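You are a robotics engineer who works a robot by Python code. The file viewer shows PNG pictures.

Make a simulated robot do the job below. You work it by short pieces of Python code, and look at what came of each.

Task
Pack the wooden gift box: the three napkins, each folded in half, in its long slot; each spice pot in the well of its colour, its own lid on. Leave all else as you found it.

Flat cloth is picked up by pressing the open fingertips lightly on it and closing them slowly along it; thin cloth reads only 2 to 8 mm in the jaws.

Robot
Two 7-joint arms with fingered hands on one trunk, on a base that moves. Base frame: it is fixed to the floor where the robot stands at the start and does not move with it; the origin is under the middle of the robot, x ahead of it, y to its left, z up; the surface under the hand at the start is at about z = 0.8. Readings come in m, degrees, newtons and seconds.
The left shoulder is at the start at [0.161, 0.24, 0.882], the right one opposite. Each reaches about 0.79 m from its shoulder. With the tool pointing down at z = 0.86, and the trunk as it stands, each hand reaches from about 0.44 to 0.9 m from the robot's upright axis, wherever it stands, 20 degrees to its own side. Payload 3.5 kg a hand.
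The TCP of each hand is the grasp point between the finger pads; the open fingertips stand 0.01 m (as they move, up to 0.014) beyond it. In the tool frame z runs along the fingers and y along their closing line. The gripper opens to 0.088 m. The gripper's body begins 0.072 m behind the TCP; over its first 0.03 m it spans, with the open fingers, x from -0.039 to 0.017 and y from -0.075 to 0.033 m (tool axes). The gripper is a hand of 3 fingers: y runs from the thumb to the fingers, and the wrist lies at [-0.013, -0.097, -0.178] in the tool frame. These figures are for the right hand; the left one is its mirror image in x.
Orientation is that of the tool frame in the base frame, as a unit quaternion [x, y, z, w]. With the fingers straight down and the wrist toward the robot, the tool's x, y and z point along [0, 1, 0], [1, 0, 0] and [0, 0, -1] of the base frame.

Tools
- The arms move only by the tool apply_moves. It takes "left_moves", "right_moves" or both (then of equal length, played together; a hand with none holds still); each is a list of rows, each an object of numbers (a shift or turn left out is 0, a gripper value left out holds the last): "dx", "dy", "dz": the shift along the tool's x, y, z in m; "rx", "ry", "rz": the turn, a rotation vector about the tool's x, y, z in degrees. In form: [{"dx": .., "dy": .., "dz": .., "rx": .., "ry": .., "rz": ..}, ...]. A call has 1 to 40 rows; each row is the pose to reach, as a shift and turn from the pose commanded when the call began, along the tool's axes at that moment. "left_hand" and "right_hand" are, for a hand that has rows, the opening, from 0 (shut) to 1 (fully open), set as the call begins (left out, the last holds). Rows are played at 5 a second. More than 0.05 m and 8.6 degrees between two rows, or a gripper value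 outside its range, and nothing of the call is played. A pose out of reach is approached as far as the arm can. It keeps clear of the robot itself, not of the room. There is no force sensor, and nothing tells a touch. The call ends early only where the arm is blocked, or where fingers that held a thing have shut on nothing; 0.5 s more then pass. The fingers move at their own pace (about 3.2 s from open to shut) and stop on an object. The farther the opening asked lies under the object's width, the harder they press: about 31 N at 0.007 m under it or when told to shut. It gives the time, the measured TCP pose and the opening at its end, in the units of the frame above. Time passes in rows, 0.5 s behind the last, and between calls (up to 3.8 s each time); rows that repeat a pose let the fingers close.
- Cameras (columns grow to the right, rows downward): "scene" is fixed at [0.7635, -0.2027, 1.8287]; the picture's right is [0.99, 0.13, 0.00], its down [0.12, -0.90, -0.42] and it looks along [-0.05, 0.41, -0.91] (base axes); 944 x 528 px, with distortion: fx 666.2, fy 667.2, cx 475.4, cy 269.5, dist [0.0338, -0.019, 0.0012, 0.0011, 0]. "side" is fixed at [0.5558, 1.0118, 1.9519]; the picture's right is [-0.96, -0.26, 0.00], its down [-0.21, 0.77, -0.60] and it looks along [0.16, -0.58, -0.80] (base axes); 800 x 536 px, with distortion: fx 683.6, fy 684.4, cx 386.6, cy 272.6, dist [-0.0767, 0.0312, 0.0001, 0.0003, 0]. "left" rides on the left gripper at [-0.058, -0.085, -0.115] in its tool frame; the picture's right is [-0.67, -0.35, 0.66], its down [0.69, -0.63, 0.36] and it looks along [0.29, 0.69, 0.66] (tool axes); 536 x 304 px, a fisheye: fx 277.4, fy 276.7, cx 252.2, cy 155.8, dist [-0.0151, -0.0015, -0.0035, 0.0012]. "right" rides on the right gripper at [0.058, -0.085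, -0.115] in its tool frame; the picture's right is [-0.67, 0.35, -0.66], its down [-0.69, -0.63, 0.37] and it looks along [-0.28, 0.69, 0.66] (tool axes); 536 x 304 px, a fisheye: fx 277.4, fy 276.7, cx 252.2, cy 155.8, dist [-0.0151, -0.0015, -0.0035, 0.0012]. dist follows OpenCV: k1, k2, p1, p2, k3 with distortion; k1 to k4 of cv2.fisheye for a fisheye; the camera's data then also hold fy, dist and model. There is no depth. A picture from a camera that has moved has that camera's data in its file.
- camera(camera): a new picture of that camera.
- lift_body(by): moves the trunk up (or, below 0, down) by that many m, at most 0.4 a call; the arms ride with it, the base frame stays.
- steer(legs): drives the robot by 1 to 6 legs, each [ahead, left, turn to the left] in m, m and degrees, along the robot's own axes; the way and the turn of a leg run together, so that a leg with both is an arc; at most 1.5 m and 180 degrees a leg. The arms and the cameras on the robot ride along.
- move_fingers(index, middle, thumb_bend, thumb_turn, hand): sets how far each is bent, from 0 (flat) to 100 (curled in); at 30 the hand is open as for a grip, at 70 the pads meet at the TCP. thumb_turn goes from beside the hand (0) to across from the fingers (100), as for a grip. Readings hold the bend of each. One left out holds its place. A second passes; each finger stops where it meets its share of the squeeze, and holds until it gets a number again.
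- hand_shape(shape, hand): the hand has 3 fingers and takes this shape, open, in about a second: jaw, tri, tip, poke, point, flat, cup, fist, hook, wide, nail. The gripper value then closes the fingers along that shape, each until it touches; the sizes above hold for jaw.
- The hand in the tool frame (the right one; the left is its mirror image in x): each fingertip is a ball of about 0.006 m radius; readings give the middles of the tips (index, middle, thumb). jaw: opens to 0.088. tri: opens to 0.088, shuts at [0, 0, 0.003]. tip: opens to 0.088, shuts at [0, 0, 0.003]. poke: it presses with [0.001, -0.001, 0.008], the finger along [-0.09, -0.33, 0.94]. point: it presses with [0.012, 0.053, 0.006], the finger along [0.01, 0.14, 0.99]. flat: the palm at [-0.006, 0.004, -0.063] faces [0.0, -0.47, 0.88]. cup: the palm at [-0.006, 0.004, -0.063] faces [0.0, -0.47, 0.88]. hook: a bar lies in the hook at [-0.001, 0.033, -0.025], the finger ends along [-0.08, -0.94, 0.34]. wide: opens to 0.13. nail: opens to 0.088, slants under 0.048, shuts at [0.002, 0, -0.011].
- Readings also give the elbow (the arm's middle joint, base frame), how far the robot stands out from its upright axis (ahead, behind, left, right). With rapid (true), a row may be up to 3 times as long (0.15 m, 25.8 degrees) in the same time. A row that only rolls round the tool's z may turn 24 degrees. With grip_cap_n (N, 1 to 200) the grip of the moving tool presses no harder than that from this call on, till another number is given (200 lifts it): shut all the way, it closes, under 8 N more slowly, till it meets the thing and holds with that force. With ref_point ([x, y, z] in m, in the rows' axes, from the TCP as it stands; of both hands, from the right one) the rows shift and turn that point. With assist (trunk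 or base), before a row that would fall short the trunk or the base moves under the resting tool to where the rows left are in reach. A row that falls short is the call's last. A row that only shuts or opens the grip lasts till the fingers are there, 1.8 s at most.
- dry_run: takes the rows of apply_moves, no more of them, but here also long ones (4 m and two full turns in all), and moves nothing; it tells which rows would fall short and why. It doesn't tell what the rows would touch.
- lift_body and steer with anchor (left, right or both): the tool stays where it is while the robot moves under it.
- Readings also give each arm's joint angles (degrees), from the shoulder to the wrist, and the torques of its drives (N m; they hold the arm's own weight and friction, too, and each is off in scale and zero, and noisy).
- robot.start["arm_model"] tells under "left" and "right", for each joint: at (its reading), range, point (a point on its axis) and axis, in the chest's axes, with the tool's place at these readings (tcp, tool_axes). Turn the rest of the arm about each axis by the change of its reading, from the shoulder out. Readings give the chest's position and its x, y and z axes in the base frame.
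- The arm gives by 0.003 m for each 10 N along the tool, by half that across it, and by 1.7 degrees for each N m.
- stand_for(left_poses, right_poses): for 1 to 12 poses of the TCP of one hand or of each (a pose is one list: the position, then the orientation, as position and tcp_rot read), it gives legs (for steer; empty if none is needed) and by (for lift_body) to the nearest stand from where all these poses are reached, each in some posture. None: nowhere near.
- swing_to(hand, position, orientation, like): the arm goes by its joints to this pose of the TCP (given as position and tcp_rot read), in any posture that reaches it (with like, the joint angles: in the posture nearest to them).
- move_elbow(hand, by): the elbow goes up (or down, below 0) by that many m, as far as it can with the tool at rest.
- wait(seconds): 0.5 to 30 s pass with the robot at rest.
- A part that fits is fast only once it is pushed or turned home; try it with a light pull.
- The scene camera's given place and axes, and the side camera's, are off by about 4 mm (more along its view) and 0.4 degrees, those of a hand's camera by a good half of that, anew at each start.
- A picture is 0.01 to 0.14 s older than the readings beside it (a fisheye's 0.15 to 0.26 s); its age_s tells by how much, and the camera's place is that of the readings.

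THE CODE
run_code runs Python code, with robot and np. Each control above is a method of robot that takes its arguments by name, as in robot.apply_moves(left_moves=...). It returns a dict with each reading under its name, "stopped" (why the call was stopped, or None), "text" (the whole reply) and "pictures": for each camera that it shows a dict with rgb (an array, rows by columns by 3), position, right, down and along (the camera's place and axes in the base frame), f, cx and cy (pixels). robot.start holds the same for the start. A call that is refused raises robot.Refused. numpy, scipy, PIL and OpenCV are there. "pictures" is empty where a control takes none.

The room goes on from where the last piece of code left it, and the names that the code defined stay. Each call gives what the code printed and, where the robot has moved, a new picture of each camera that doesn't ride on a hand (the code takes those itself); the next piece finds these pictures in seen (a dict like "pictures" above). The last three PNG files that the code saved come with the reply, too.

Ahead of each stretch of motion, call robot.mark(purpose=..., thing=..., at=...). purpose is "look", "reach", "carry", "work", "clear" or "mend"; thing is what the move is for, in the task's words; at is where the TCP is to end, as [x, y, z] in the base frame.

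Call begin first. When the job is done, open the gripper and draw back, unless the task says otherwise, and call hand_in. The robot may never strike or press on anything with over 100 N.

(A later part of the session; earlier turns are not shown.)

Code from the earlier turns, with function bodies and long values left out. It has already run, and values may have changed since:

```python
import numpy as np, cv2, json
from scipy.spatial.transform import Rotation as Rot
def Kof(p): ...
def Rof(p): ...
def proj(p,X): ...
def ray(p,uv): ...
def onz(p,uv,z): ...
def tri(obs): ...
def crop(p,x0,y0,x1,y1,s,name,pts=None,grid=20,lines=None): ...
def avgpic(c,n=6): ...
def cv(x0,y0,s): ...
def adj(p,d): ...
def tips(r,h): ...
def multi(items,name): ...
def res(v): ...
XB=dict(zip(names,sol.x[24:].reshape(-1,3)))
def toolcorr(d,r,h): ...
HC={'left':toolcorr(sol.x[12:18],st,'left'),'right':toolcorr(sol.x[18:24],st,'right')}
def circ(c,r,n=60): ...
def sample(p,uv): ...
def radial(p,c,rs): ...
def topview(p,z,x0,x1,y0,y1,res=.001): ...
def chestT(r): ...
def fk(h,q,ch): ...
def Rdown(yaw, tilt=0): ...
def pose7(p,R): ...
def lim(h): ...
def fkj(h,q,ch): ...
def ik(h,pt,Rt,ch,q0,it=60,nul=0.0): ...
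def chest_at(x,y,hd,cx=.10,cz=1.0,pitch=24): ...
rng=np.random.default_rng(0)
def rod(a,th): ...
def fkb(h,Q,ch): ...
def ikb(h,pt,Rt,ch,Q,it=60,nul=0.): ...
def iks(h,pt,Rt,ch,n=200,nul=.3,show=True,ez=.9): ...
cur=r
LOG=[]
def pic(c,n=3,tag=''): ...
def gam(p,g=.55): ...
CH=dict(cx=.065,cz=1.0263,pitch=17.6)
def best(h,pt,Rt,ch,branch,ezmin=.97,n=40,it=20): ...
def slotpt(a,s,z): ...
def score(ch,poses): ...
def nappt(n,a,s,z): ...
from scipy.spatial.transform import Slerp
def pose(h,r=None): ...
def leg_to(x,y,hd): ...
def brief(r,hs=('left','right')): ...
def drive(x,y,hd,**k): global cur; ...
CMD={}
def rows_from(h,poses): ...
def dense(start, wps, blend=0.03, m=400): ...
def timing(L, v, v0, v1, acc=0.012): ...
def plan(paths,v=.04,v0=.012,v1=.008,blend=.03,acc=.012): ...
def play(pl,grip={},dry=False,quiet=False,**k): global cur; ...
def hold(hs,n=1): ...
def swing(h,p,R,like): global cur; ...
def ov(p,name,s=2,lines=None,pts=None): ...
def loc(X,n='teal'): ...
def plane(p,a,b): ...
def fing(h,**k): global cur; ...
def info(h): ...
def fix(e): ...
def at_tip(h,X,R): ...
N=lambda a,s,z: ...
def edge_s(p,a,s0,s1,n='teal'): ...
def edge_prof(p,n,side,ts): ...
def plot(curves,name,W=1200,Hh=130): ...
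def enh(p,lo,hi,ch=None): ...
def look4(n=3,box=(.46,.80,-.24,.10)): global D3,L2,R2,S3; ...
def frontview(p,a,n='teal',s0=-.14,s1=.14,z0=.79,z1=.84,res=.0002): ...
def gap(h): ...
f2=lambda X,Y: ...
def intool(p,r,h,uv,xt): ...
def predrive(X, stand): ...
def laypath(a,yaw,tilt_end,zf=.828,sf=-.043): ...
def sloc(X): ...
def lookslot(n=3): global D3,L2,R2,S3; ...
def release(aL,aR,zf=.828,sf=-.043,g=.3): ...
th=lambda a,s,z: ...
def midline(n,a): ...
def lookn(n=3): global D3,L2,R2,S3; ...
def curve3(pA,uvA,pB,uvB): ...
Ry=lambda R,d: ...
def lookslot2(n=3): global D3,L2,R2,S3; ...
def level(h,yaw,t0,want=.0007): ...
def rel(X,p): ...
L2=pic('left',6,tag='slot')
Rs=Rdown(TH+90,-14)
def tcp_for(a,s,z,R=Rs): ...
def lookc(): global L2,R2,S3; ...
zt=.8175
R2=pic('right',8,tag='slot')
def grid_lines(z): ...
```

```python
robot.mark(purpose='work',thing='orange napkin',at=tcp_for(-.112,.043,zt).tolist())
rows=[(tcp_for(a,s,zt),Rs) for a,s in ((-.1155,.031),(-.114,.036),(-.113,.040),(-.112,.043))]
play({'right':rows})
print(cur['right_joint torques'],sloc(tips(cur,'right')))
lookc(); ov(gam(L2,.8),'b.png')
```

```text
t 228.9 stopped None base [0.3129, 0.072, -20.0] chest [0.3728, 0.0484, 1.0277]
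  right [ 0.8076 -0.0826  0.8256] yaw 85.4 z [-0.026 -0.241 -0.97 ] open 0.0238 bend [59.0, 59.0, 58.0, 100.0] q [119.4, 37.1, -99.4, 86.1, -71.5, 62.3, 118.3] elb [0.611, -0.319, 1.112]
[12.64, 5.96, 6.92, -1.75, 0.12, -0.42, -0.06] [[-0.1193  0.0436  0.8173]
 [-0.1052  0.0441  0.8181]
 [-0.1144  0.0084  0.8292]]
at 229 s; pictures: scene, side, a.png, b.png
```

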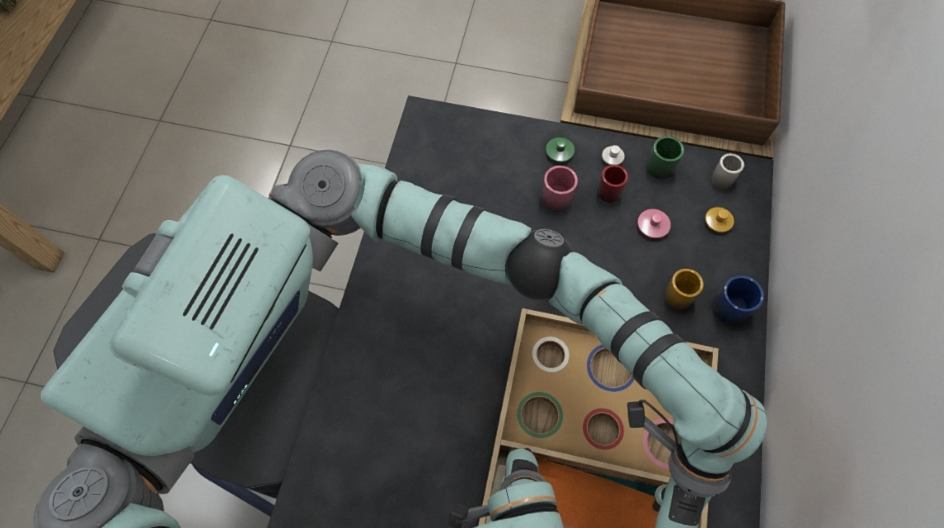

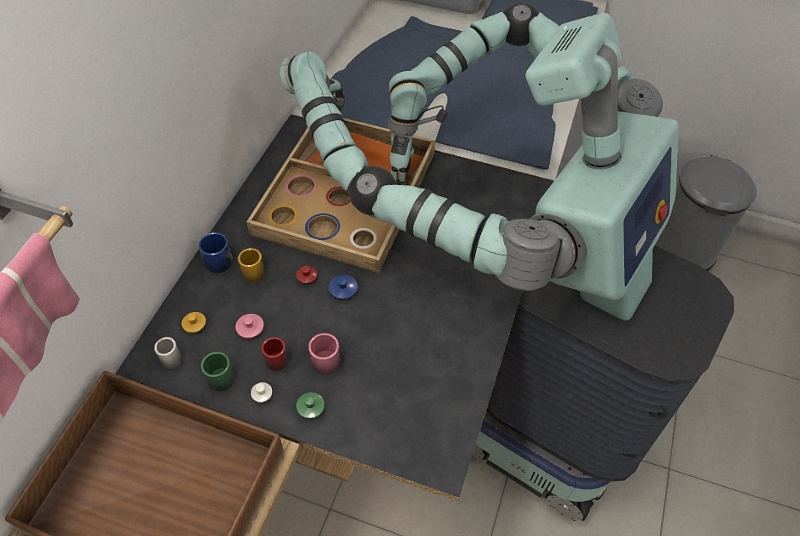

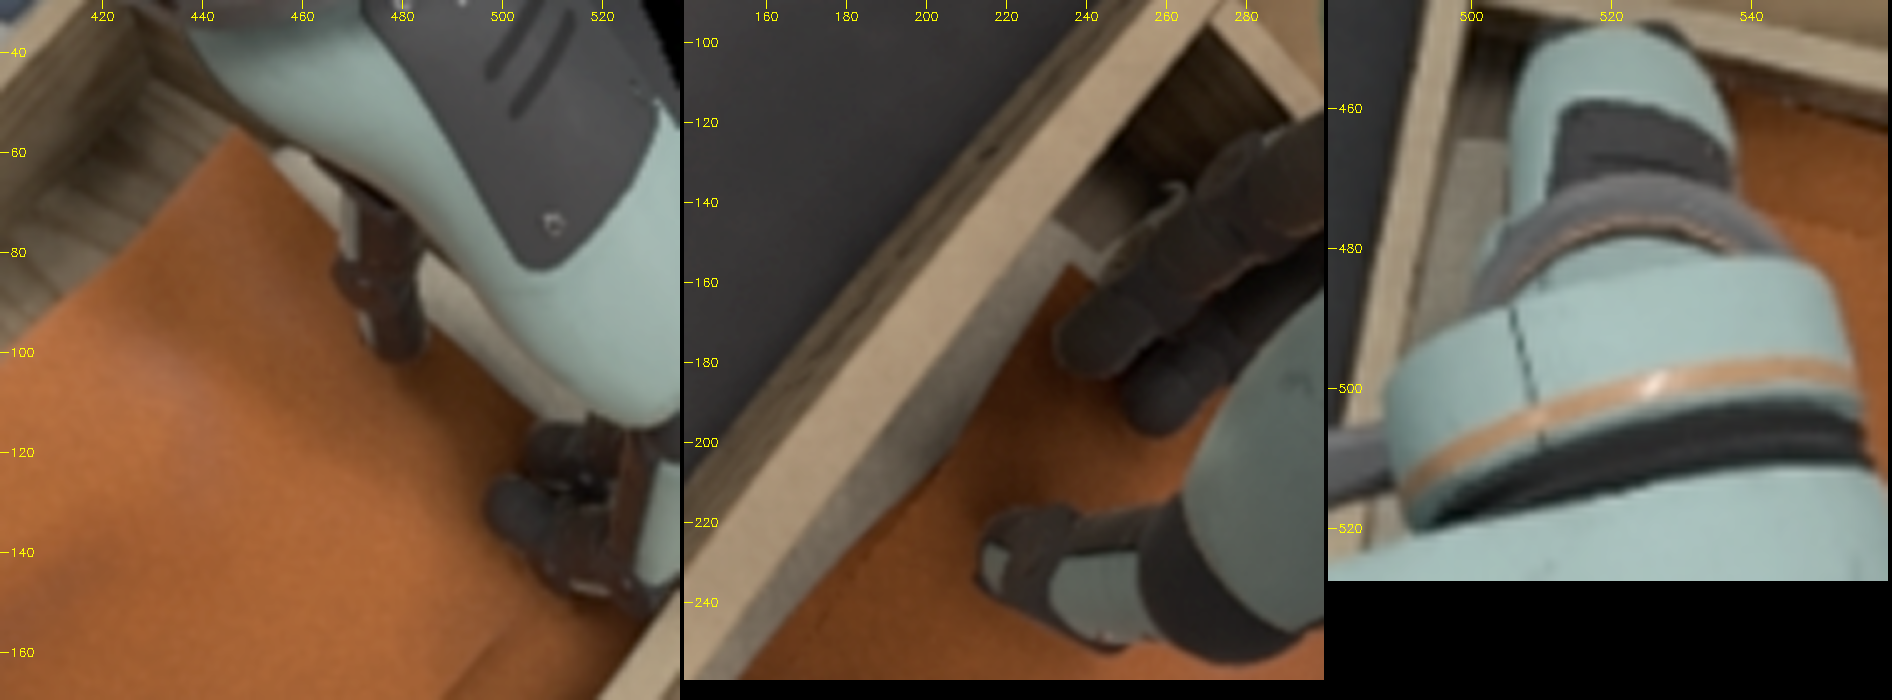

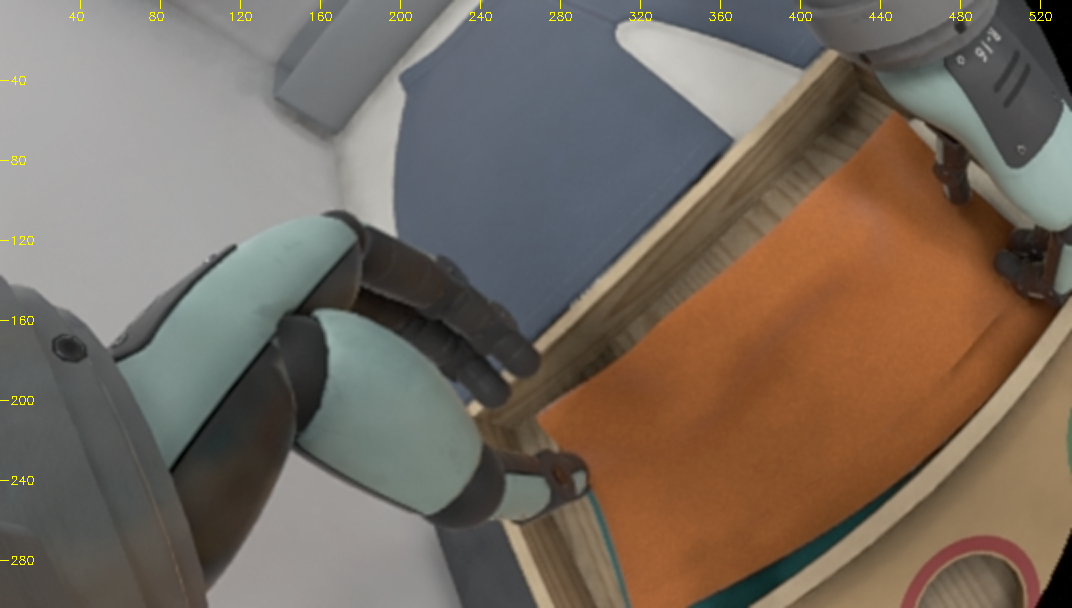

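```python
import time
cols=['white','red','yellow','green','pink','blue']
DIA=dict(white=.040,red=.044,yellow=.048,green=.052,pink=.056,blue=.060)
def table(stand,yaws=(-90,-70,-50,-30,-10,10,30),h='left',b=-1,items=None):
    ch=chest_at(*stand,**CH)
    print(stand,yaws)
    for k in items or ['pot_'+c for c in cols]+['lid_'+c for c in cols]+['w_'+c for c in cols]:
        z=.826 if k.startswith('lid') else .853
        row=[]
        for y in yaws:
            o=best(h,np.r_[XB[k][:2],z],Rdown(y),ch,b); row.append('  -    ' if o is None else f'{o[3]:3.0f}/{o[0][3]:3.0f}')
        print(f'{k:11s}',' '.join(row))
t=time.time(); table((0.313,0.072,-20)); table((0.33,0.16,-25)); print(time.time()-t); print(lim('left').T)
```

```text
(0.313, 0.072, -20) (-90, -70, -50, -30, -10, 10, 30)
pot_white     -       -       -       -      28/ 30  44/ 46  48/ 50
pot_red       9/ 68  21/ 78  32/ 88  46/ 98  38/106  33/111  31/113
pot_yellow   28/ 50  35/ 66  51/ 78  57/ 87  51/ 93  49/ 95  51/ 93
pot_green     -       -      38/ 46  43/ 62  53/ 74  62/ 82  59/ 85
pot_pink      9/ 96   -       -       -       -       6/136   6/138
pot_blue      -       -      40/ 42  56/ 58  65/ 67  67/ 69  63/ 65
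lid_white     8/ 47  17/ 60  28/ 73  44/ 84  41/ 93  39/100  40/104
lid_red      26/ 92  40/101  34/110  26/118  23/121  21/123  23/121
lid_yellow    -       -       -      41/ 43  56/ 58  63/ 65  64/ 66
lid_green     4/ 76   3/ 85   7/ 95   -       -       -       3/125
lid_pink     17/ 51  23/ 65  37/ 77  51/ 87  49/ 95  44/100  43/101
lid_blue     28/112  25/119  18/126   9/135   7/137   4/140   -    
w_white      26/118  18/126  12/132   7/137   -       7/137   7/131
w_red        44/ 91  44/100  37/107  33/111  34/110  34/107  20/100
w_yellow     36/ 61  48/ 74  60/ 84  53/ 91  50/ 94  52/ 92  39/ 87
w_green      28/116  21/123  16/128  13/131  14/130  15/126   9/118
w_pink       44/ 57  55/ 71  64/ 80  59/ 85  58/ 86  56/ 82  37/ 74
w_blue       36/ 94  41/103  33/111  28/116  26/118  27/117  22/112
(0.33, 0.16, -25) (-90, -70, -50, -30, -10, 10, 30)
pot_white     -       -      27/ 29  50/ 52  62/ 64  67/ 71  69/ 72
pot_red      14/ 89  27/ 98  15/110  15/118  13/125  19/125  19/125
pot_yellow   28/ 69  41/ 81  53/ 91  46/ 98  42/102  42/102  41/100
pot_green    14/ 48  21/ 62  34/ 75  48/ 85  48/ 93  45/ 99  44/100
pot_pink     10/116   6/123   3/131   -       -       -       -    
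pot_blue      -      43/ 45  58/ 62  70/ 72  67/ 77  66/ 78  58/ 73
lid_white    10/ 76  21/ 85  11/ 97   6/107  13/115  14/121  17/123
lid_red      35/103  32/112  25/119  19/125  16/128  16/128  15/125
lid_yellow    -      32/ 34  43/ 56  55/ 69  67/ 77  61/ 82  63/ 81
lid_green     -       2/108   -       -       -       -       -    
lid_pink     19/ 74  30/ 85  47/ 94  42/102  36/108  32/112  33/111
lid_blue     22/122  15/129   5/139   -       -       -       2/141
w_white      21/123  14/130   8/136   5/139   6/138  11/133   4/126
w_red        51/ 92  44/100  38/106  36/108  38/106  27/101  17/ 92
w_yellow     39/ 69  55/ 81  54/ 90  49/ 95  49/ 95  51/ 93  32/ 86
w_green      29/115  22/122  18/126  18/126  21/123  16/117  11/109
w_pink       48/ 60  62/ 73  63/ 81  60/ 84  61/ 83  48/ 78  32/ 67
w_blue       43/ 99  36/108  30/114  26/118  26/118  28/116  16/108
16.508617639541626
[[ -66.  -23. -147.    2. -164. -164. -172.]
 [ 170.  147.  147.  144.  164.  164.  172.]]
at 229 s; pictures: none, as the robot has not moved
```

```python
crit={'pot_white':(0,25),'pot_blue':(-48,),'pot_pink':(-60,-30,0,25),'lid_green':(-45,-15,15),'w_white':(-75,-45,-10),'lid_blue':(-75,-45,-10),'w_pink':(-40,)}
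res=[]
t=time.time()
for hd in (-20,-10,0):
  for x in (.29,.32,.345):
    for y in (-.04,.0,.04,.08):
        ch=chest_at(x,y,hd,**CH); sc=[]
        for k,ys in crit.items():
            z=.826 if k.startswith('lid') else .86
            ms=[]
            for yy in ys:
                o=best('left',np.r_[XB[k][:2],z],Rdown(yy),ch,-1,n=30,it=16,ezmin=.95); ms.append((0 if o is None else round(o[3]),yy))
            sc.append(max(ms))
        res.append((min(s[0] for s in sc),(x,y,hd),sc))
res.sort(key=lambda r:-r[0])
for r_ in res[:14]: print(r_)
print(time.time()-t)
o=best('left',np.r_[XB['pot_pink'][:2],.86],Rdown(-90),chestT(cur),-1); print(o)
```

```text
(21, (0.345, 0.08, -10), [(54, 25), (44, -48), (31, -60), (35, -45), (21, -75), (23, -75), (66, -40)])
(20, (0.345, 0.0, -10), [(34, 25), (36, -48), (24, -60), (29, -45), (20, -75), (30, -75), (57, -40)])
(19, (0.32, 0.08, -10), [(40, 25), (19, -48), (31, -60), (37, -45), (27, -75), (29, -75), (66, -40)])
(13, (0.345, 0.04, -10), [(47, 25), (41, -48), (27, -60), (13, 15), (20, -75), (26, -75), (61, -40)])
(10, (0.29, 0.08, -20), [(35, 25), (20, -48), (14, 25), (10, -45), (26, -75), (31, -75), (69, -40)])
(6, (0.32, 0.0, -20), [(27, 25), (36, -48), (7, -60), (6, 15), (21, -75), (28, -75), (53, -40)])
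(4, (0.32, 0.08, -20), [(53, 25), (47, -48), (4, 25), (7, -45), (19, -75), (25, -75), (60, -40)])
(0, (0.29, -0.04, -20), [(0, 25), (0, -48), (9, -30), (11, -15), (29, -75), (27, -75), (60, -40)])
(0, (0.29, 0.0, -20), [(0, 25), (0, -48), (7, -30), (9, -45), (27, -75), (31, -75), (62, -40)])
(0, (0.29, 0.04, -20), [(9, 25), (0, -48), (10, 25), (6, -45), (26, -75), (34, -75), (65, -40)])
(0, (0.32, -0.04, -20), [(0, 25), (24, -48), (0, 25), (0, 15), (23, -75), (25, -75), (51, -40)])
(0, (0.32, 0.04, -20), [(43, 25), (43, -48), (9, -60), (0, 15), (19, -75), (28, -75), (56, -40)])
(0, (0.345, -0.04, -20), [(27, 25), (44, -48), (0, 25), (0, 15), (13, -75), (28, -75), (44, -40)])
(0, (0.345, 0.0, -20), [(45, 25), (51, -48), (3, -60), (0, 15), (16, -75), (26, -75), (46, -40)])
33.16917061805725
(array([ -15.87806306,   79.01643118,   43.79454197,   95.24957706,
        155.6229574 , -111.25305832,  -35.87351319]), array([0.56613742, 0.55468314, 0.98304214]), np.float64(0.09732498537219451), np.float64(8.377042597348805))
at 229 s; pictures: none, as the robot has not moved
```

```python
def track(h,q0,wps,ch,nul=.15,step=.03):
    q=np.array([q0],float); out=[]
    p0,R0=None,None
    for name,p,R in wps:
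        if p0 is None: path=[(p,R)]
        else:
            n=int(max(np.linalg.norm(p-p0)/step,Rot.from_matrix(R0.T@R).magnitude()/.12,1))+1
            sl=Slerp([0,1],Rot.from_matrix([R0,R])); path=[(p0+(p-p0)*t,sl(t).as_matrix()) for t in np.linspace(0,1,n+1)[1:]]
        em=0;mm=99
        for pp,RR_ in path:
            q,e,pts,s=ikb(h,pp,RR_,ch,q,it=8 if p0 is not None else 30,nul=nul); L=lim(h)
            em=max(em,e[0]); mm=min(mm,np.minimum(q[0]-L[:,0],L[:,1]-q[0]).min())
        print(f'{name:12s}',q[0].round(0),'elb',pts[0,3].round(2),'err',round(em,4),'marg',round(mm))
        p0,R0=p,R
YP=dict(white=(10,-60),red=(-30,-45),yellow=(-30,-30),green=(-20,-55),pink=(-45,-35),blue=(-52,-45))
YL=dict(white=(-35,-60),red=(-45,-45),yellow=(-5,-30),green=(-45,-55),pink=(-30,-35),blue=(-60,-45))
ST3=(.338,.075,-9)
ch=chest_at(*ST3,**CH)
P=lambda k,z: np.r_[XB[k][:2],z]
w=[('now',np.array([.98,0.0,.95]),Rdown(-85))]
for c in ['yellow','blue','pink','red','green','white']:
    w+=[('pot_'+c,P('pot_'+c,.85),Rdown(YP[c][0])),('up',P('pot_'+c,.95),Rdown(YP[c][0])),('over',P('w_'+c,.95),Rdown(YP[c][1])),('w_'+c,P('w_'+c,.857),Rdown(YP[c][1]))]
for c in ['blue','red','green','white','pink','yellow']:
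    w+=[('lid_'+c,P('lid_'+c,.826),Rdown(YL[c][0])),('w_'+c,P('w_'+c,.9),Rdown(YL[c][1]))]
track('left',cur['left_joint angles'],w,ch)
print(robot.start['arm_model']['left'])
```

```text
now          [  97.   34.  -38.   64.  119. -101.    2.] elb [0.8  0.29 1.01] err 0.0 marg 45
pot_yellow   [ 69.  64. -33.  85.  93. -81.  32.] elb [0.73 0.47 0.96] err 0.0 marg 48
up           [ 81.  67. -34.  82. 104. -93.  37.] elb [0.75 0.46 1.01] err 0.0 marg 59
over         [ 93.  51. -45.  82.  96. -94.  55.] elb [0.79 0.38 1.02] err 0.0 marg 60
w_yellow     [ 84.  50. -48.  85.  85. -84.  53.] elb [0.78 0.39 0.97] err 0.0 marg 59
pot_blue     [ 89.  44. -32.  32. 107. -86. -19.] elb [0.79 0.36 1.  ] err 0.0 marg 30
up           [103.  43. -28.  21. 104. -98. -17.] elb [0.8  0.33 1.06] err 0.0 marg 19
over         [ 84.  59. -37. 105. 105. -98.  54.] elb [0.77 0.43 1.  ] err 0.0 marg 39
w_blue       [ 73.  57. -40. 108.  91. -87.  49.] elb [0.75 0.44 0.95] err 0.0 marg 36
pot_pink     [-13.  81.  37. 116. 121. -76.   1.] elb [0.51 0.6  0.98] err 0.0 marg 22
up           [-12.  88.  51. 112. 135. -90.  10.] elb [0.53 0.6  1.02] err 0.0 marg 28
over         [-47. 143.  70.  93. 101. -41.  54.] elb [0.69 0.44 1.16] err 0.1682 marg 2
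w_pink       [-64. 143.  80. 104.  76. -33.  60.] elb [0.71 0.45 1.11] err 0.1765 marg 2
pot_red      [-32. 110.  35.  98. 129. -43.  -6.] elb [0.58 0.57 1.1 ] err 0.1218 marg 2
up           [-15. 106.  39.  95. 132. -68.   7.] elb [0.57 0.57 1.1 ] err 0.0 marg 32
over         [-64. 145. 100.  98. 100. -61.  54.] elb [0.71 0.44 1.12] err 0.1213 marg 2
w_red        [-64. 145.  81. 112.  82. -39.  57.] elb [0.71 0.44 1.11] err 0.0987 marg 2
pot_green    [-61. 128.  52.  64. 157. -43. -24.] elb [0.65 0.52 1.11] err 0.0707 marg 2
up           [-48. 126.  54.  60. 152. -61. -11.] elb [0.64 0.52 1.13] err 0.0 marg 9
over         [-58. 145.  96. 113. 105. -59.  53.] elb [0.71 0.44 1.14] err 0.06 marg 2
w_green      [-64. 145. 108. 122.  86. -59.  56.] elb [0.71 0.44 1.13] err 0.1814 marg 2
pot_white    [-64. 145.  48.  49. 137. -37.  23.] elb [0.71 0.45 1.1 ] err 0.1882 marg 2
up           [-64. 145.  68.  37. 131. -59.  25.] elb [0.71 0.45 1.11] err 0.025 marg 2
over         [-35. 139.  65. 115. 128. -45.  19.] elb [0.67 0.46 1.18] err 0.0056 marg 2
w_white      [-42. 144.  57. 118. 106. -28.  26.] elb [0.69 0.44 1.17] err 0.0 marg 3
lid_blue     [-44. 126.  47. 118. 122. -29.  -9.] elb [0.64 0.52 1.14] err 0.0 marg 7
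w_blue       [-64. 144.  87. 101. 105. -52.  39.] elb [0.71 0.45 1.12] err 0.0168 marg 2
lid_red      [-52. 136.  55. 103. 115. -28.  10.] elb [0.68 0.48 1.13] err 0.0006 marg 2
w_red        [-64. 145.  87. 110.  91. -45.  54.] elb [0.71 0.44 1.12] err 0.0833 marg 2
lid_green    [-18.  77.  40. 100. 130. -80. -19.] elb [0.49 0.6  0.97] err 0.0607 marg 2
w_green      [ 89.  53. -51. 120.  96. -91.  66.] elb [0.78 0.39 1.  ] err 0.0 marg 12
lid_white    [ 36. 110. -41.  88. 153. -47. -38.] elb [0.58 0.57 1.1 ] err 0.0 marg 11
w_white      [ 78.  71. -43. 125. 105. -80.  44.] elb [0.73 0.48 1.01] err 0.0 marg 14
lid_pink     [ 54.  85. -34.  90. 108. -62.  13.] elb [0.66 0.55 1.01] err 0.0 marg 20
w_pink       [ 96.  39. -53.  75.  88. -86.  53.] elb [0.8  0.31 1.01] err 0.0 marg 48
lid_yellow   [ 73.  67. -42.  60.  90. -69.  31.] elb [0.74 0.48 0.98] err 0.0 marg 58
w_yellow     [ 89.  52. -50.  84.  91. -86.  54.] elb [0.79 0.39 1.01] err 0.0 marg 59
{'at': [31.05, 112.41, 58.78, 109.07, 159.46, -135.96, 94.01], 'range': [[-66.0, 170.0], [-23.0, 147.0], [-147.0, 147.0], [2.0, 144.0], [-164.0, 164.0], [-164.0, 164.0], [-172.0, 172.0]], 'point': [[0.0351, 0.1721, -0.0003], [0.0454, 0.2386, 0.0026], [0.0409, 0.3224, 0.0359], [0.0305, 0.5073, 0.1407], [0.0307, 0.4695, 0.2288], [0.0339, 0.3426, 0.376], [0.0843, 0.3427, 0.354]], 'axis': [[0.002, -0.9551, -0.2964], [0.8544, -0.1524, 0.4968], [0.0493, -0.9279, -0.3695], [0.9988, 0.046, 0.0178], [-0.0166, 0.6527, -0.7574], [-0.8041, 0.0594, -0.5916], [-0.9165, -0.0016, 0.4]], 'slides': [False, False, False, False, False, False, False], 'tcp': [0.2057, 0.3302, 0.2687], 'tool_axes': [[-0.0016, 1.0, 0.0003], [0.8711, 0.0013, 0.4912], [0.4912, 0.0011, -0.8711]]}
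at 229 s; pictures: none, as the robot has not moved
```

```python
def best2(pt,Rt,ch,n=36,it=18,h='left'):
    L=lim(h); Q0=np.zeros((n,7))
    Q0[:,:4]=np.array([80,55,-45,85])+rng.normal(0,18,(n,4)); Q0[:,4:]=np.array([110,-85,25])+rng.normal(0,18,(n,3))
    Q,e,pts,s=ikb(h,np.array(pt),Rt,ch,np.clip(Q0,L[:,0]+3,L[:,1]-3),it=it,nul=0)
    m=np.minimum(np.minimum(Q-L[:,0],L[:,1]-Q).min(1),(92-Q[:,1])*1.3); ok=(e<1e-3)&(pts[:,3,2]>.95)&(Q[:,5]<0)&(Q[:,0]>25)&(Q[:,4]>0)
    if not ok.any(): return None
    i=np.argmax(np.where(ok,m,-99)); return Q[i],pts[i,3],s[i],m[i]
crit={'pot_white':(0,25),'pot_blue':(-48,),'pot_pink':(-80,-50,-20,10),'lid_green':(-70,-40,-10,20),'w_white':(-75,-45),'lid_blue':(-80,-45),'w_pink':(-50,-30)}
res=[]
t=time.time()
for hd in (-15,-5,5):
  for x in (.30,.33,.355):
    for y in (.10,.15,.20,.25):
        ch=chest_at(x,y,hd,**CH); sc=[]
        for k,ys in crit.items():
            z=.826 if k.startswith('lid') else .87
            ms=[]
            for yy in ys:
                o=best2(np.r_[XB[k][:2],z],Rdown(yy),ch); ms.append((-9 if o is None else round(o[3]),yy))
            sc.append(max(ms))
        res.append((min(s[0] for s in sc),(x,y,hd),sc))
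res.sort(key=lambda r:-r[0])
for r_ in res[:14]: print(r_)
print(time.time()-t)
```

```text
(-9, (0.3, 0.25, -15), [(52, 25), (-9, -48), (20, -80), (-9, 20), (42, -75), (33, -80), (-9, -30)])
(-9, (0.33, 0.1, -15), [(38, 25), (45, -48), (-9, -50), (-9, -10), (21, -75), (14, -80), (65, -30)])
(-9, (0.33, 0.15, -15), [(38, 0), (46, -48), (-9, 10), (-9, -10), (24, -75), (20, -80), (64, -50)])
(-9, (0.33, 0.25, -15), [(47, 25), (39, -48), (-9, 10), (-9, 20), (36, -75), (26, -80), (38, -30)])
(-9, (0.355, 0.1, -15), [(31, 25), (51, -48), (-9, 10), (-9, -10), (16, -75), (10, -80), (62, -50)])
(-9, (0.355, 0.15, -15), [(32, 25), (57, -48), (-9, 10), (-9, 20), (19, -75), (18, -80), (65, -30)])
(-9, (0.355, 0.2, -15), [(36, 25), (57, -48), (-9, 10), (-9, 20), (24, -75), (18, -80), (58, -50)])
(-9, (0.355, 0.25, -15), [(40, 25), (54, -48), (-9, 10), (-9, 20), (31, -75), (21, -80), (47, -50)])
(-9, (0.3, 0.1, -5), [(-9, 25), (-9, -48), (21, -80), (-6, -70), (38, -75), (33, -80), (47, -30)])
(-9, (0.3, 0.15, -5), [(21, 25), (-9, -48), (23, -80), (18, -70), (42, -75), (39, -80), (27, -30)])
(-9, (0.3, 0.2, -5), [(29, 25), (-9, -48), (24, -80), (19, -70), (48, -75), (41, -80), (-9, -30)])
(-9, (0.3, 0.25, -5), [(34, 0), (-9, -48), (31, -80), (17, -40), (55, -75), (44, -80), (-9, -30)])
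(-9, (0.33, 0.1, -5), [(41, 25), (-9, -48), (19, -80), (-9, -70), (31, -75), (26, -80), (54, -30)])
(-9, (0.33, 0.2, -5), [(51, 25), (-9, -48), (23, -80), (-7, 20), (41, -75), (33, -80), (23, -30)])
34.00348663330078
at 229 s; pictures: none, as the robot has not moved
```

```python
crit={'pot_white':(10,25),'pot_pink':(-80,-55),'lid_green':(-70,-45),'w_white':(-60,),'lid_blue':(-70,),'w_pink':(-45,-25),'lid_yellow':(0,)}
res=[]
t=time.time()
for hd in (-9,-4,2):
  for x in (.305,.325,.345):
    for y in (.12,.15,.18,.21):
        ch=chest_at(x,y,hd,**CH); sc=[]
        for k,ys in crit.items():
            z=.826 if k.startswith('lid') else .88
            ms=[]
            for yy in ys:
                o=best2(np.r_[XB[k][:2],z],Rdown(yy),ch,n=50); ms.append((-9 if o is None else round(o[3]),yy))
            sc.append(max(ms))
        res.append((min(s[0] for s in sc),(x,y,hd),sc))
res.sort(key=lambda r:-r[0])
for r_ in res[:14]: print(r_)
print(time.time()-t)
```

```text
(19, (0.345, 0.12, 2), [(37, 25), (23, -80), (19, -70), (31, -60), (30, -70), (37, -25), (49, 0)])
(19, (0.345, 0.15, 2), [(41, 25), (26, -80), (19, -70), (35, -60), (31, -70), (29, -25), (50, 0)])
(18, (0.305, 0.15, -4), [(23, 25), (23, -80), (18, -70), (37, -60), (35, -70), (27, -25), (40, 0)])
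(9, (0.305, 0.12, -4), [(9, 25), (21, -55), (18, -70), (34, -60), (34, -70), (41, -25), (37, 0)])
(-4, (0.325, 0.18, -4), [(45, 25), (23, -80), (-4, -70), (36, -60), (31, -70), (27, -25), (53, 0)])
(-9, (0.305, 0.18, -4), [(30, 10), (26, -80), (16, -70), (40, -60), (35, -70), (-9, -25), (41, 0)])
(-9, (0.305, 0.21, -4), [(33, 10), (29, -80), (19, -70), (44, -60), (37, -70), (-9, -25), (41, 0)])
(-9, (0.325, 0.21, -4), [(48, 10), (26, -80), (16, -70), (40, -60), (32, -70), (-9, -25), (53, 0)])
(-9, (0.305, 0.12, 2), [(-9, 25), (25, -55), (22, -70), (41, -60), (40, -70), (-9, -25), (-9, 0)])
(-9, (0.305, 0.15, 2), [(-9, 25), (28, -55), (23, -70), (44, -60), (41, -70), (-9, -25), (-9, 0)])
(-9, (0.305, 0.18, 2), [(-9, 25), (30, -55), (23, -70), (48, -60), (42, -70), (-9, -25), (-9, 0)])
(-9, (0.305, 0.21, 2), [(-9, 25), (33, -80), (22, -70), (52, -60), (44, -70), (-9, -25), (-9, 0)])
(-9, (0.325, 0.12, 2), [(-9, 25), (24, -55), (20, -70), (36, -60), (35, -70), (32, -25), (35, 0)])
(-9, (0.325, 0.15, 2), [(20, 10), (26, -80), (21, -70), (39, -60), (36, -70), (-9, -25), (37, 0)])
26.267693758010864
at 229 s; pictures: none, as the robot has not moved
```

```python
print(robot.start['right_position'],robot.start['right_joint angles'],cur['right_joint angles'],cur['right_elbow'])
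pR,_=pose('right')
park=np.array([.56,-.44,.99])
preY=P('pot_yellow',.915)
pl=plan({'right':[(pR+[0,-.004,.05],Rs),(np.array([.78,-.16,.96]),Rdown(80,-5)),(park,Rdown(35,0))],
         'left':[(np.array([1.01,.10,.955]),Rdown(-70)),(preY+[0,0,.025],Rdown(-55)),(preY,Rdown(-55))]},v=.04,v0=.006,v1=.008,acc=.012,blend=.04)
r=robot.dry_run(**{h+'_moves':rows_from(h,ps) for h,ps in pl.items()}); print(len(pl['left']),r['text'])
track('right',cur['right_joint angles'],[('a',*pl['right'][i]) for i in (0,4,8,12,-1)],chestT(cur))
```

```text
[0.5088, -0.044, 1.0474] [157.2, 55.9, -68.1, 98.5, -132.7, 134.1, -152.3] [119.4, 37.1, -99.4, 86.1, -71.5, 62.3, 118.3] [0.611, -0.319, 1.112]
18 every row is in reach
left fingertips at the last pose, as now bent (base frame): [[1.049, 0.242, 0.912], [1.061, 0.251, 0.913], [1.031, 0.277, 0.912]]
right fingertips at the last pose, as now bent (base frame): [[0.572, -0.424, 0.988], [0.58, -0.436, 0.989], [0.545, -0.449, 0.991]]
a            [116.  39. -93.  87. -78.  67. 120.] elb [ 0.61 -0.33  1.09] err 0.0 marg 52
a            [119.  51. -86.  92. -75.  76. 116.] elb [ 0.57 -0.38  1.12] err 0.0 marg 51
a            [115.  82. -79. 110. -73.  76. 122.] elb [ 0.44 -0.46  1.13] err 0.0 marg 34
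a            [107. 112. -74. 118. -69.  79. 118.] elb [ 0.28 -0.47  1.12] err 0.0 marg 26
a            [101. 127. -74. 114. -65.  82. 110.] elb [ 0.21 -0.44  1.13] err 0.0 marg 20
at 229 s; pictures: scene, side
```

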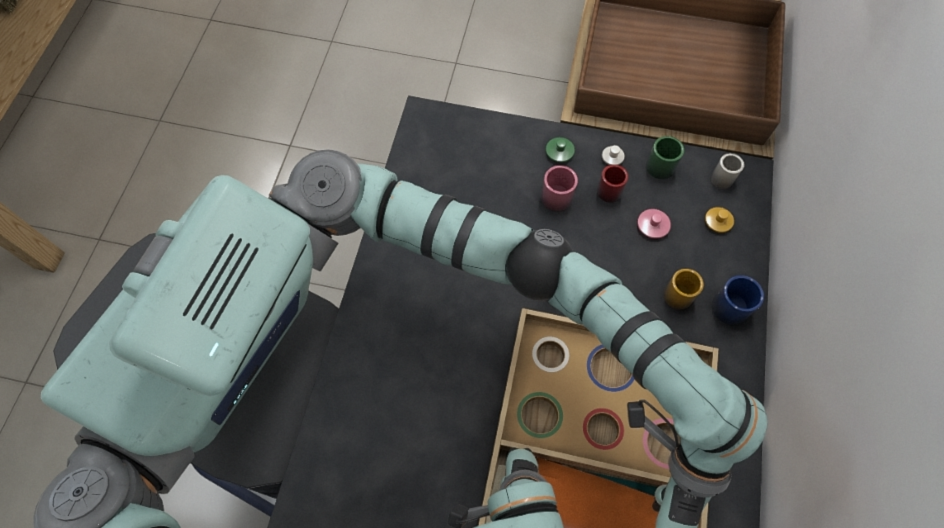

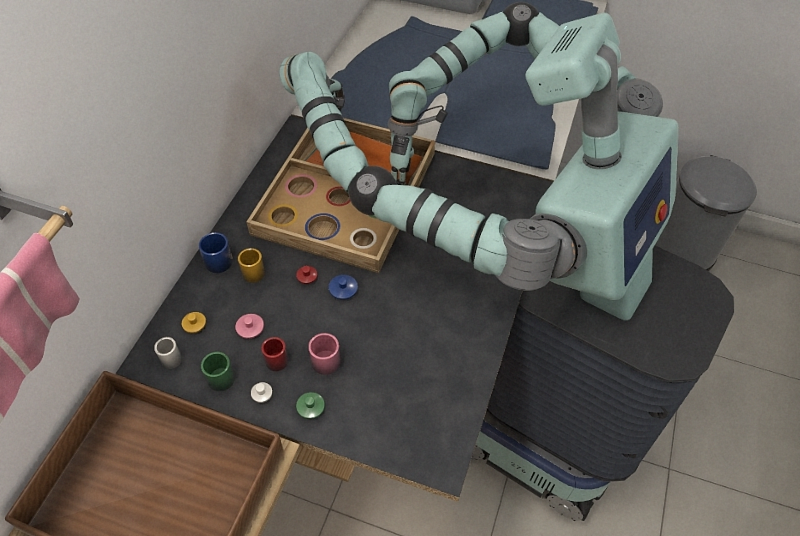

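```python
robot.mark(purpose='reach',thing='yellow spice pot',at=P('pot_yellow',.85).tolist())
play(pl,grip={'left':.74})
L1=pic('left',6,tag='pot'); S3=pic('scene',8); D3=pic('side',8)
ov(gam(L1,.8),'a.png',s=3,lines=[proj(L1,circ(XB['pot_'+c],DIA[c]/2)) for c in ('yellow','blue')]+[proj(L1,circ(XB['w_'+c],DIA[c]/2+.0015)) for c in cols])
multi([(gam(S3,.8),480,425,720,528,4),(gam(D3,.8),280,105,445,205,5)],'b.png')
```

```text
t 233.7 stopped None base [0.3129, 0.072, -20.0] chest [0.3707, 0.0489, 1.0289]
  right [ 0.56   -0.4382  0.9927] yaw 35.0 z [-0.008 -0.007 -1.   ] open 0.0248 bend [59.0, 59.0, 58.0, 100.0] q [129.5, 125.6, -96.3, 114.3, -76.8, 89.0, 114.1] elb [0.212, -0.453, 1.1]
  left [1.0423 0.2608 0.9155] yaw -55.1 z [ 0.004  0.001 -1.   ] open 0.0634 bend [41.0, 40.0, 42.0, 99.0] q [66.5, 81.8, -30.5, 74.0, 126.3, -84.8, -4.1] elb [0.733, 0.45, 1.027]
at 234 s; pictures: scene, side, a.png, b.png
```

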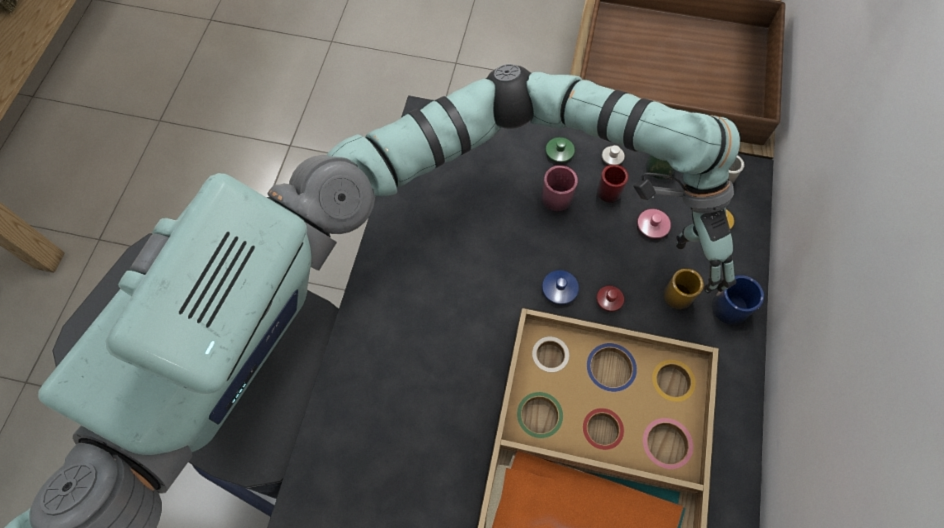

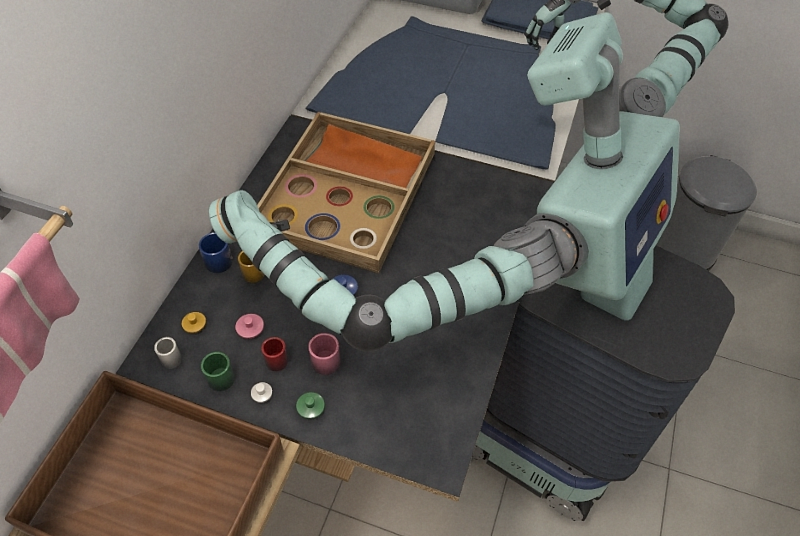

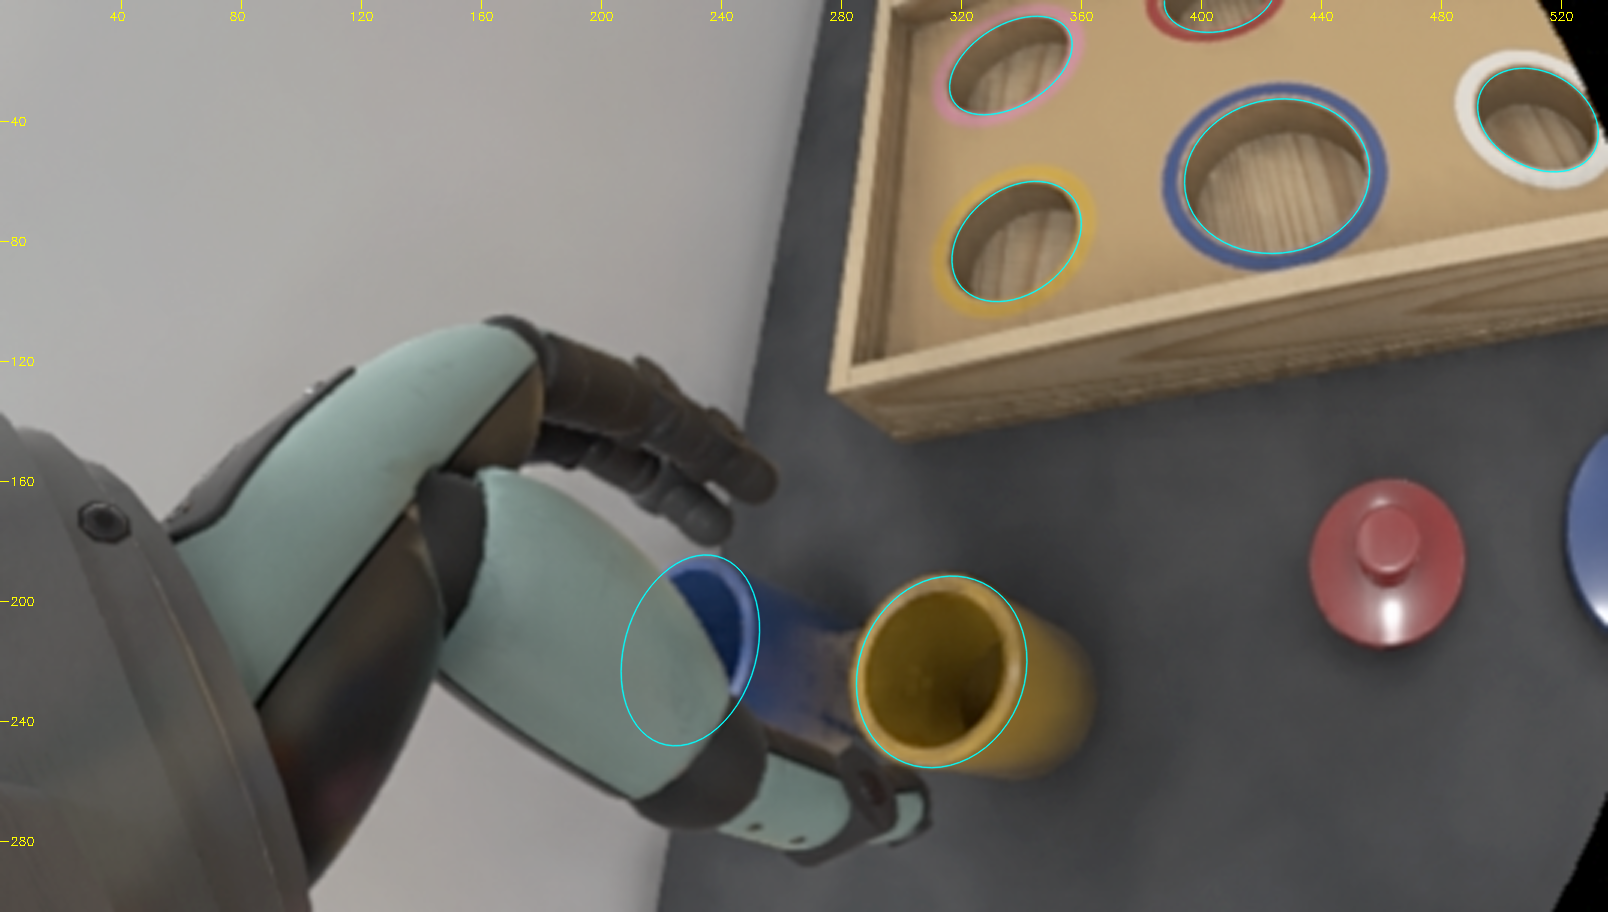

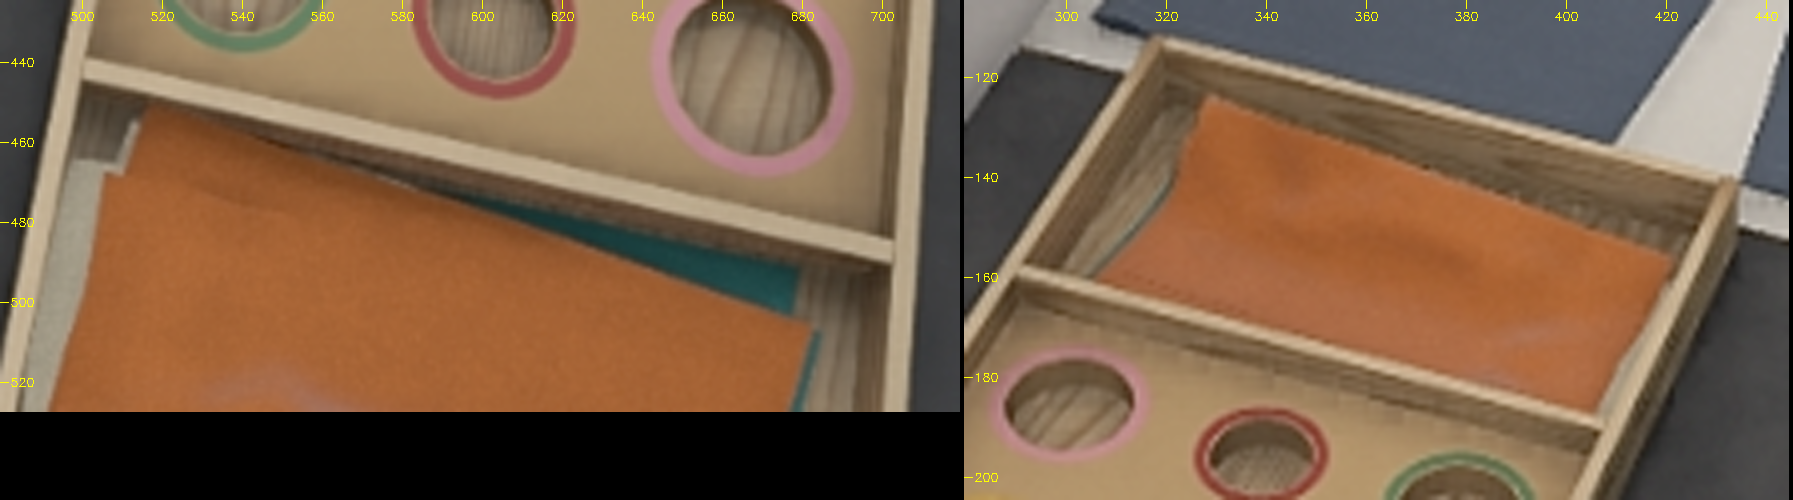

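```python
r=robot.camera(camera='left'); print([k for k in r]); print(r['text'][:1500])
print(CMD['left'][0], r['pictures']['left']['position'], L1['position'], LOG[-1]['raw']['position'], pose('left')[0]+pose('left')[1]@[-.058,-.085,-.115])
```

```text
['stopped', 'text', 'taken', 'pictures']
taken
[1.04549367 0.25858039 0.915     ] [0.945  0.2971 1.0302] [0.94459765 0.29693389 1.03214713] [0.945  0.2971 1.0302] [0.94565226 0.29716864 1.03017579]
at 234 s; pictures: none, as the robot has not moved
```

```python
from scipy.optimize import least_squares
def lin(c): return (np.asarray(c,float)/255)**2.2
def ring_edges(p,c,r,w=.0032,n=72,mincon=14,tol=22,a=None):
    a=np.linspace(0,2*np.pi,n,endpoint=False) if a is None else a; n=len(a)
    rs=r+np.linspace(-w,w,33)
    X=np.array(c)+np.stack([rs[:,None]*np.cos(a),rs[:,None]*np.sin(a),0*rs[:,None]*a],-1)
    uv=proj(p,X.reshape(-1,3)).reshape(len(rs),n,2); H,W=p['rgb'].shape[:2]
    ins=((uv[...,0]>2)&(uv[...,0]<W-3)&(uv[...,1]>2)&(uv[...,1]<H-3)).all(0)&(((X[16]-p['position'])@p['along'])>0.03)
    if ins.sum()<10: return np.zeros((0,2))
    C=sample(p,uv); ci=C[:4].mean(0); co=C[-4:].mean(0)
    ok=ins&(co[:,0]>co[:,1]+8)&(co[:,1]>co[:,2]+15)&(co[:,0]>90)&(co[:,0]-co[:,1]<45)
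    if ok.sum()<10: return np.zeros((0,2))
    mi=np.median(ci[ok],0); mo=np.median(co[ok],0)
    ok&=(np.linalg.norm(ci-mi,axis=1)<tol)&(np.linalg.norm(co-mo,axis=1)<tol)&(np.linalg.norm(ci-co,axis=1)>mincon)
    out=[]
    for j in np.where(ok)[0]:
        d=ci[j]-co[j]; f=np.clip((C[:,j]-co[j])@d/(d@d),-.2,1.2)
        t=np.clip(f[2:-2].sum()+1.5,0,32)
        if np.abs(np.diff(f)).sum()>1.7: continue
        out.append([np.interp(t,range(33),uv[:,j,0]),np.interp(t,range(33),uv[:,j,1])])
    return np.array(out).reshape(-1,2)
prof={c:radial(L1,XB['w_'+c],np.arange(.018,.044,.001)) for c in ('blue','yellow','white')}
for c in prof: print(c,DIA[c]/2,[(round(r_*1e3),np.median(prof[c][i],0).round().astype(int).tolist()) for i,r_ in enumerate(np.arange(.018,.044,.001)) if r_>DIA[c]/2-.001 and r_<DIA[c]/2+.012])
```

```text
blue 0.03 [(29, [101, 78, 51]), (30, [102, 79, 51]), (31, [121, 101, 85]), (32, [121, 107, 102]), (33, [102, 98, 113]), (34, [68, 80, 114]), (35, [64, 76, 112]), (36, [61, 72, 112]), (37, [65, 74, 110]), (38, [98, 93, 109]), (39, [137, 120, 111]), (40, [158, 133, 116]), (41, [171, 143, 111])]
yellow 0.024 [(23, [85, 66, 44]), (24, [94, 71, 44]), (25, [129, 102, 63]), (26, [156, 122, 66]), (27, [167, 130, 66]), (28, [174, 136, 64]), (29, [178, 141, 63]), (30, [178, 141, 64]), (31, [173, 137, 65]), (32, [171, 135, 69]), (33, [169, 134, 75]), (34, [166, 134, 81]), (35, [164, 132, 84])]
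white 0.02 [(20, [87, 66, 43]), (21, [107, 85, 63]), (22, [141, 122, 102]), (23, [184, 168, 152]), (24, [206, 197, 185]), (25, [214, 205, 192]), (26, [214, 207, 196]), (27, [212, 201, 186]), (28, [190, 172, 155]), (29, [170, 143, 110]), (30, [165, 137, 98]), (31, [171, 139, 97])]
at 234 s; pictures: none, as the robot has not moved
```

```python
def camfix(raw,Rt,d): return adj(raw,np.r_[Rt@d[:3],Rt@d[3:]])
def Rtool(e): return Rot.from_quat(e['r'][e['cam']+'_tcp_rot']).as_matrix()
OBS=[];seen_=set()
for i,e in enumerate(LOG):
    if e['cam']!='left': continue
    key=tuple(np.round(e['raw']['position'],3))
    if key in seen_: continue
    seen_.add(key); p=fix(e)
    for c in cols:
        d=np.linalg.norm(XB['w_'+c]-p['position'])
        if d>.42: continue
        E=ring_edges(p,XB['w_'+c],DIA[c]/2+.0083,w=max(.0032,d*.012))
        if len(E)>=18: OBS.append((i,c,E))
print([(i,c[0:2],len(E),tuple(np.round(LOG[i]['r']['robot x, y, heading'],2))) for i,c,E in OBS])
```

```text
[(54, 're', 59, (np.float64(0.31), np.float64(-0.05), np.float64(-19.9))), (54, 'gr', 40, (np.float64(0.31), np.float64(-0.05), np.float64(-19.9))), (54, 'pi', 28, (np.float64(0.31), np.float64(-0.05), np.float64(-19.9))), (54, 'bl', 34, (np.float64(0.31), np.float64(-0.05), np.float64(-19.9))), (92, 're', 21, (np.float64(0.13), np.float64(0.26), np.float64(-19.9))), (92, 'bl', 19, (np.float64(0.13), np.float64(0.26), np.float64(-19.9))), (104, 'wh', 29, (np.float64(0.3), np.float64(-0.05), np.float64(-20.0))), (104, 're', 23, (np.float64(0.3), np.float64(-0.05), np.float64(-20.0))), (104, 'pi', 22, (np.float64(0.3), np.float64(-0.05), np.float64(-20.0))), (104, 'bl', 49, (np.float64(0.3), np.float64(-0.05), np.float64(-20.0))), (106, 're', 30, (np.float64(0.3), np.float64(-0.05), np.float64(-20.0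))), (108, 're', 35, (np.float64(0.3), np.float64(-0.05), np.float64(-20.0))), (114, 're', 24, (np.float64(0.3), np.float64(-0.05), np.float64(-20.0))), (142, 're', 29, (np.float64(0.31), np.float64(0.07), np.float64(-20.0))), (156, 're', 30, (np.float64(0.31), np.float64(0.07), np.float64(-20.0))), (160, 're', 30, (np.float64(0.31), np.float64(0.07), np.float64(-20.0))), (167, 'wh', 40, (np.float64(0.31), np.float64(0.07), np.float64(-20.0))), (167, 're', 28, (np.float64(0.31), np.float64(0.07), np.float64(-20.0))), (167, 'ye', 51, (np.float64(0.31), np.float64(0.07), np.float64(-20.0))), (167, 'pi', 38, (np.float64(0.31), np.float64(0.07), np.float64(-20.0))), (167, 'bl', 53, (np.float64(0.31), np.float64(0.07), np.float64(-20.0)))]
at 234 s; pictures: none, as the robot has not moved
```

```python
def cres(p,E,c,r):
    X=onz(p,E,c[2]); d=X[:,:2]-c[:2]; rr=np.linalg.norm(d,axis=1); u=np.c_[d/rr[:,None],0*rr]
    A=np.array(c)+u*r; t=np.c_[-u[:,1],u[:,0],0*rr]
    a=proj(p,A); tt=proj(p,A+t*.001)-a; nn=np.c_[tt[:,1],-tt[:,0]]; nn/=np.linalg.norm(nn,axis=1,keepdims=True)
    return ((E-a)*nn).sum(1)
W0=np.array([XB['w_'+c] for c in cols])
def bundle(OBS,verbose=True):
    ids=sorted({i for i,_,_ in OBS})
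    def unpack(x): return x[:6],x[6:18].reshape(6,2),x[18],x[19],x[20:].reshape(-1,3)
    def res(x):
        d,w,z,dr,off=unpack(x); out=[]
        cams={i:adj(camfix(LOG[i]['raw'],Rtool(LOG[i]),d),np.r_[off[k],0,0,0]) for k,i in enumerate(ids)}
        for i,c,E in OBS:
            k=cols.index(c); out.append(cres(cams[i],E,np.r_[W0[k,:2]+w[k],.8254+z],DIA[c]/2+.0083+dr)/.6)
        out+=[(d[:3]-HC0[:3])/.0015,(d[3:]-HC0[3:])/.003,(w-w.mean(0)).ravel()/.0006,w.mean(0)/.002,[z/.001],off.ravel()/.0005]
        return np.concatenate(out)
    x0=np.r_[HC0,np.zeros(14+3*len(ids))]
    s=least_squares(res,x0,loss='soft_l1',x_scale=1e-3); d,w,z,dr,off=unpack(s.x)
    if verbose:
        print('rms px',np.sqrt(np.mean(res(x0)[:-50]**2))*.6,np.sqrt(np.mean(s.fun[:-50]**2))*.6); print('HC',(d*1e3).round(2),'was',(HC0*1e3).round(2)); print('w',(w*1e3).round(2).tolist(),'z',round(z*1e3,2),'dr',round(dr*1e3,2)); print({i:(o*1e3).round(1).tolist() for i,o in zip(ids,off)})
    return d,w,z,dr
HC0=HC['left'].copy()
d,w,z,dr=bundle(OBS)
crop(gam(L1,.8),270,175,380,275,9,'a.png',lines=[proj(L1,circ(XB['pot_yellow'],.024)),proj(L1,circ(XB['pot_yellow'],.020)),proj(L1,circ(P('pot_yellow',.8),.024))])
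```

```text
rms px 1.0865660757942721 0.20338400152938052
HC [-0.53  0.5  -0.98 -0.04  1.86  0.48] was [-0.42 -0.09 -1.95  0.37  1.34 -1.58]
w [[0.83, -0.45], [0.95, -0.87], [0.96, -0.6], [1.46, -0.34], [0.49, -0.44], [1.06, -0.24]] z 0.34 dr 0.16
{54: [-1.1, 0.3, -0.0], 92: [-0.0, -0.1, 0.0], 104: [-0.3, 1.0, -0.1], 106: [0.2, -0.2, -0.0], 108: [0.5, -0.2, 0.0], 114: [-0.1, 0.1, 0.0], 142: [0.4, -1.2, -0.0], 156: [-0.5, 0.0, 0.1], 160: [0.2, 0.0, -0.0], 167: [0.1, 0.1, -0.1]}
at 234 s; pictures: a.png
```

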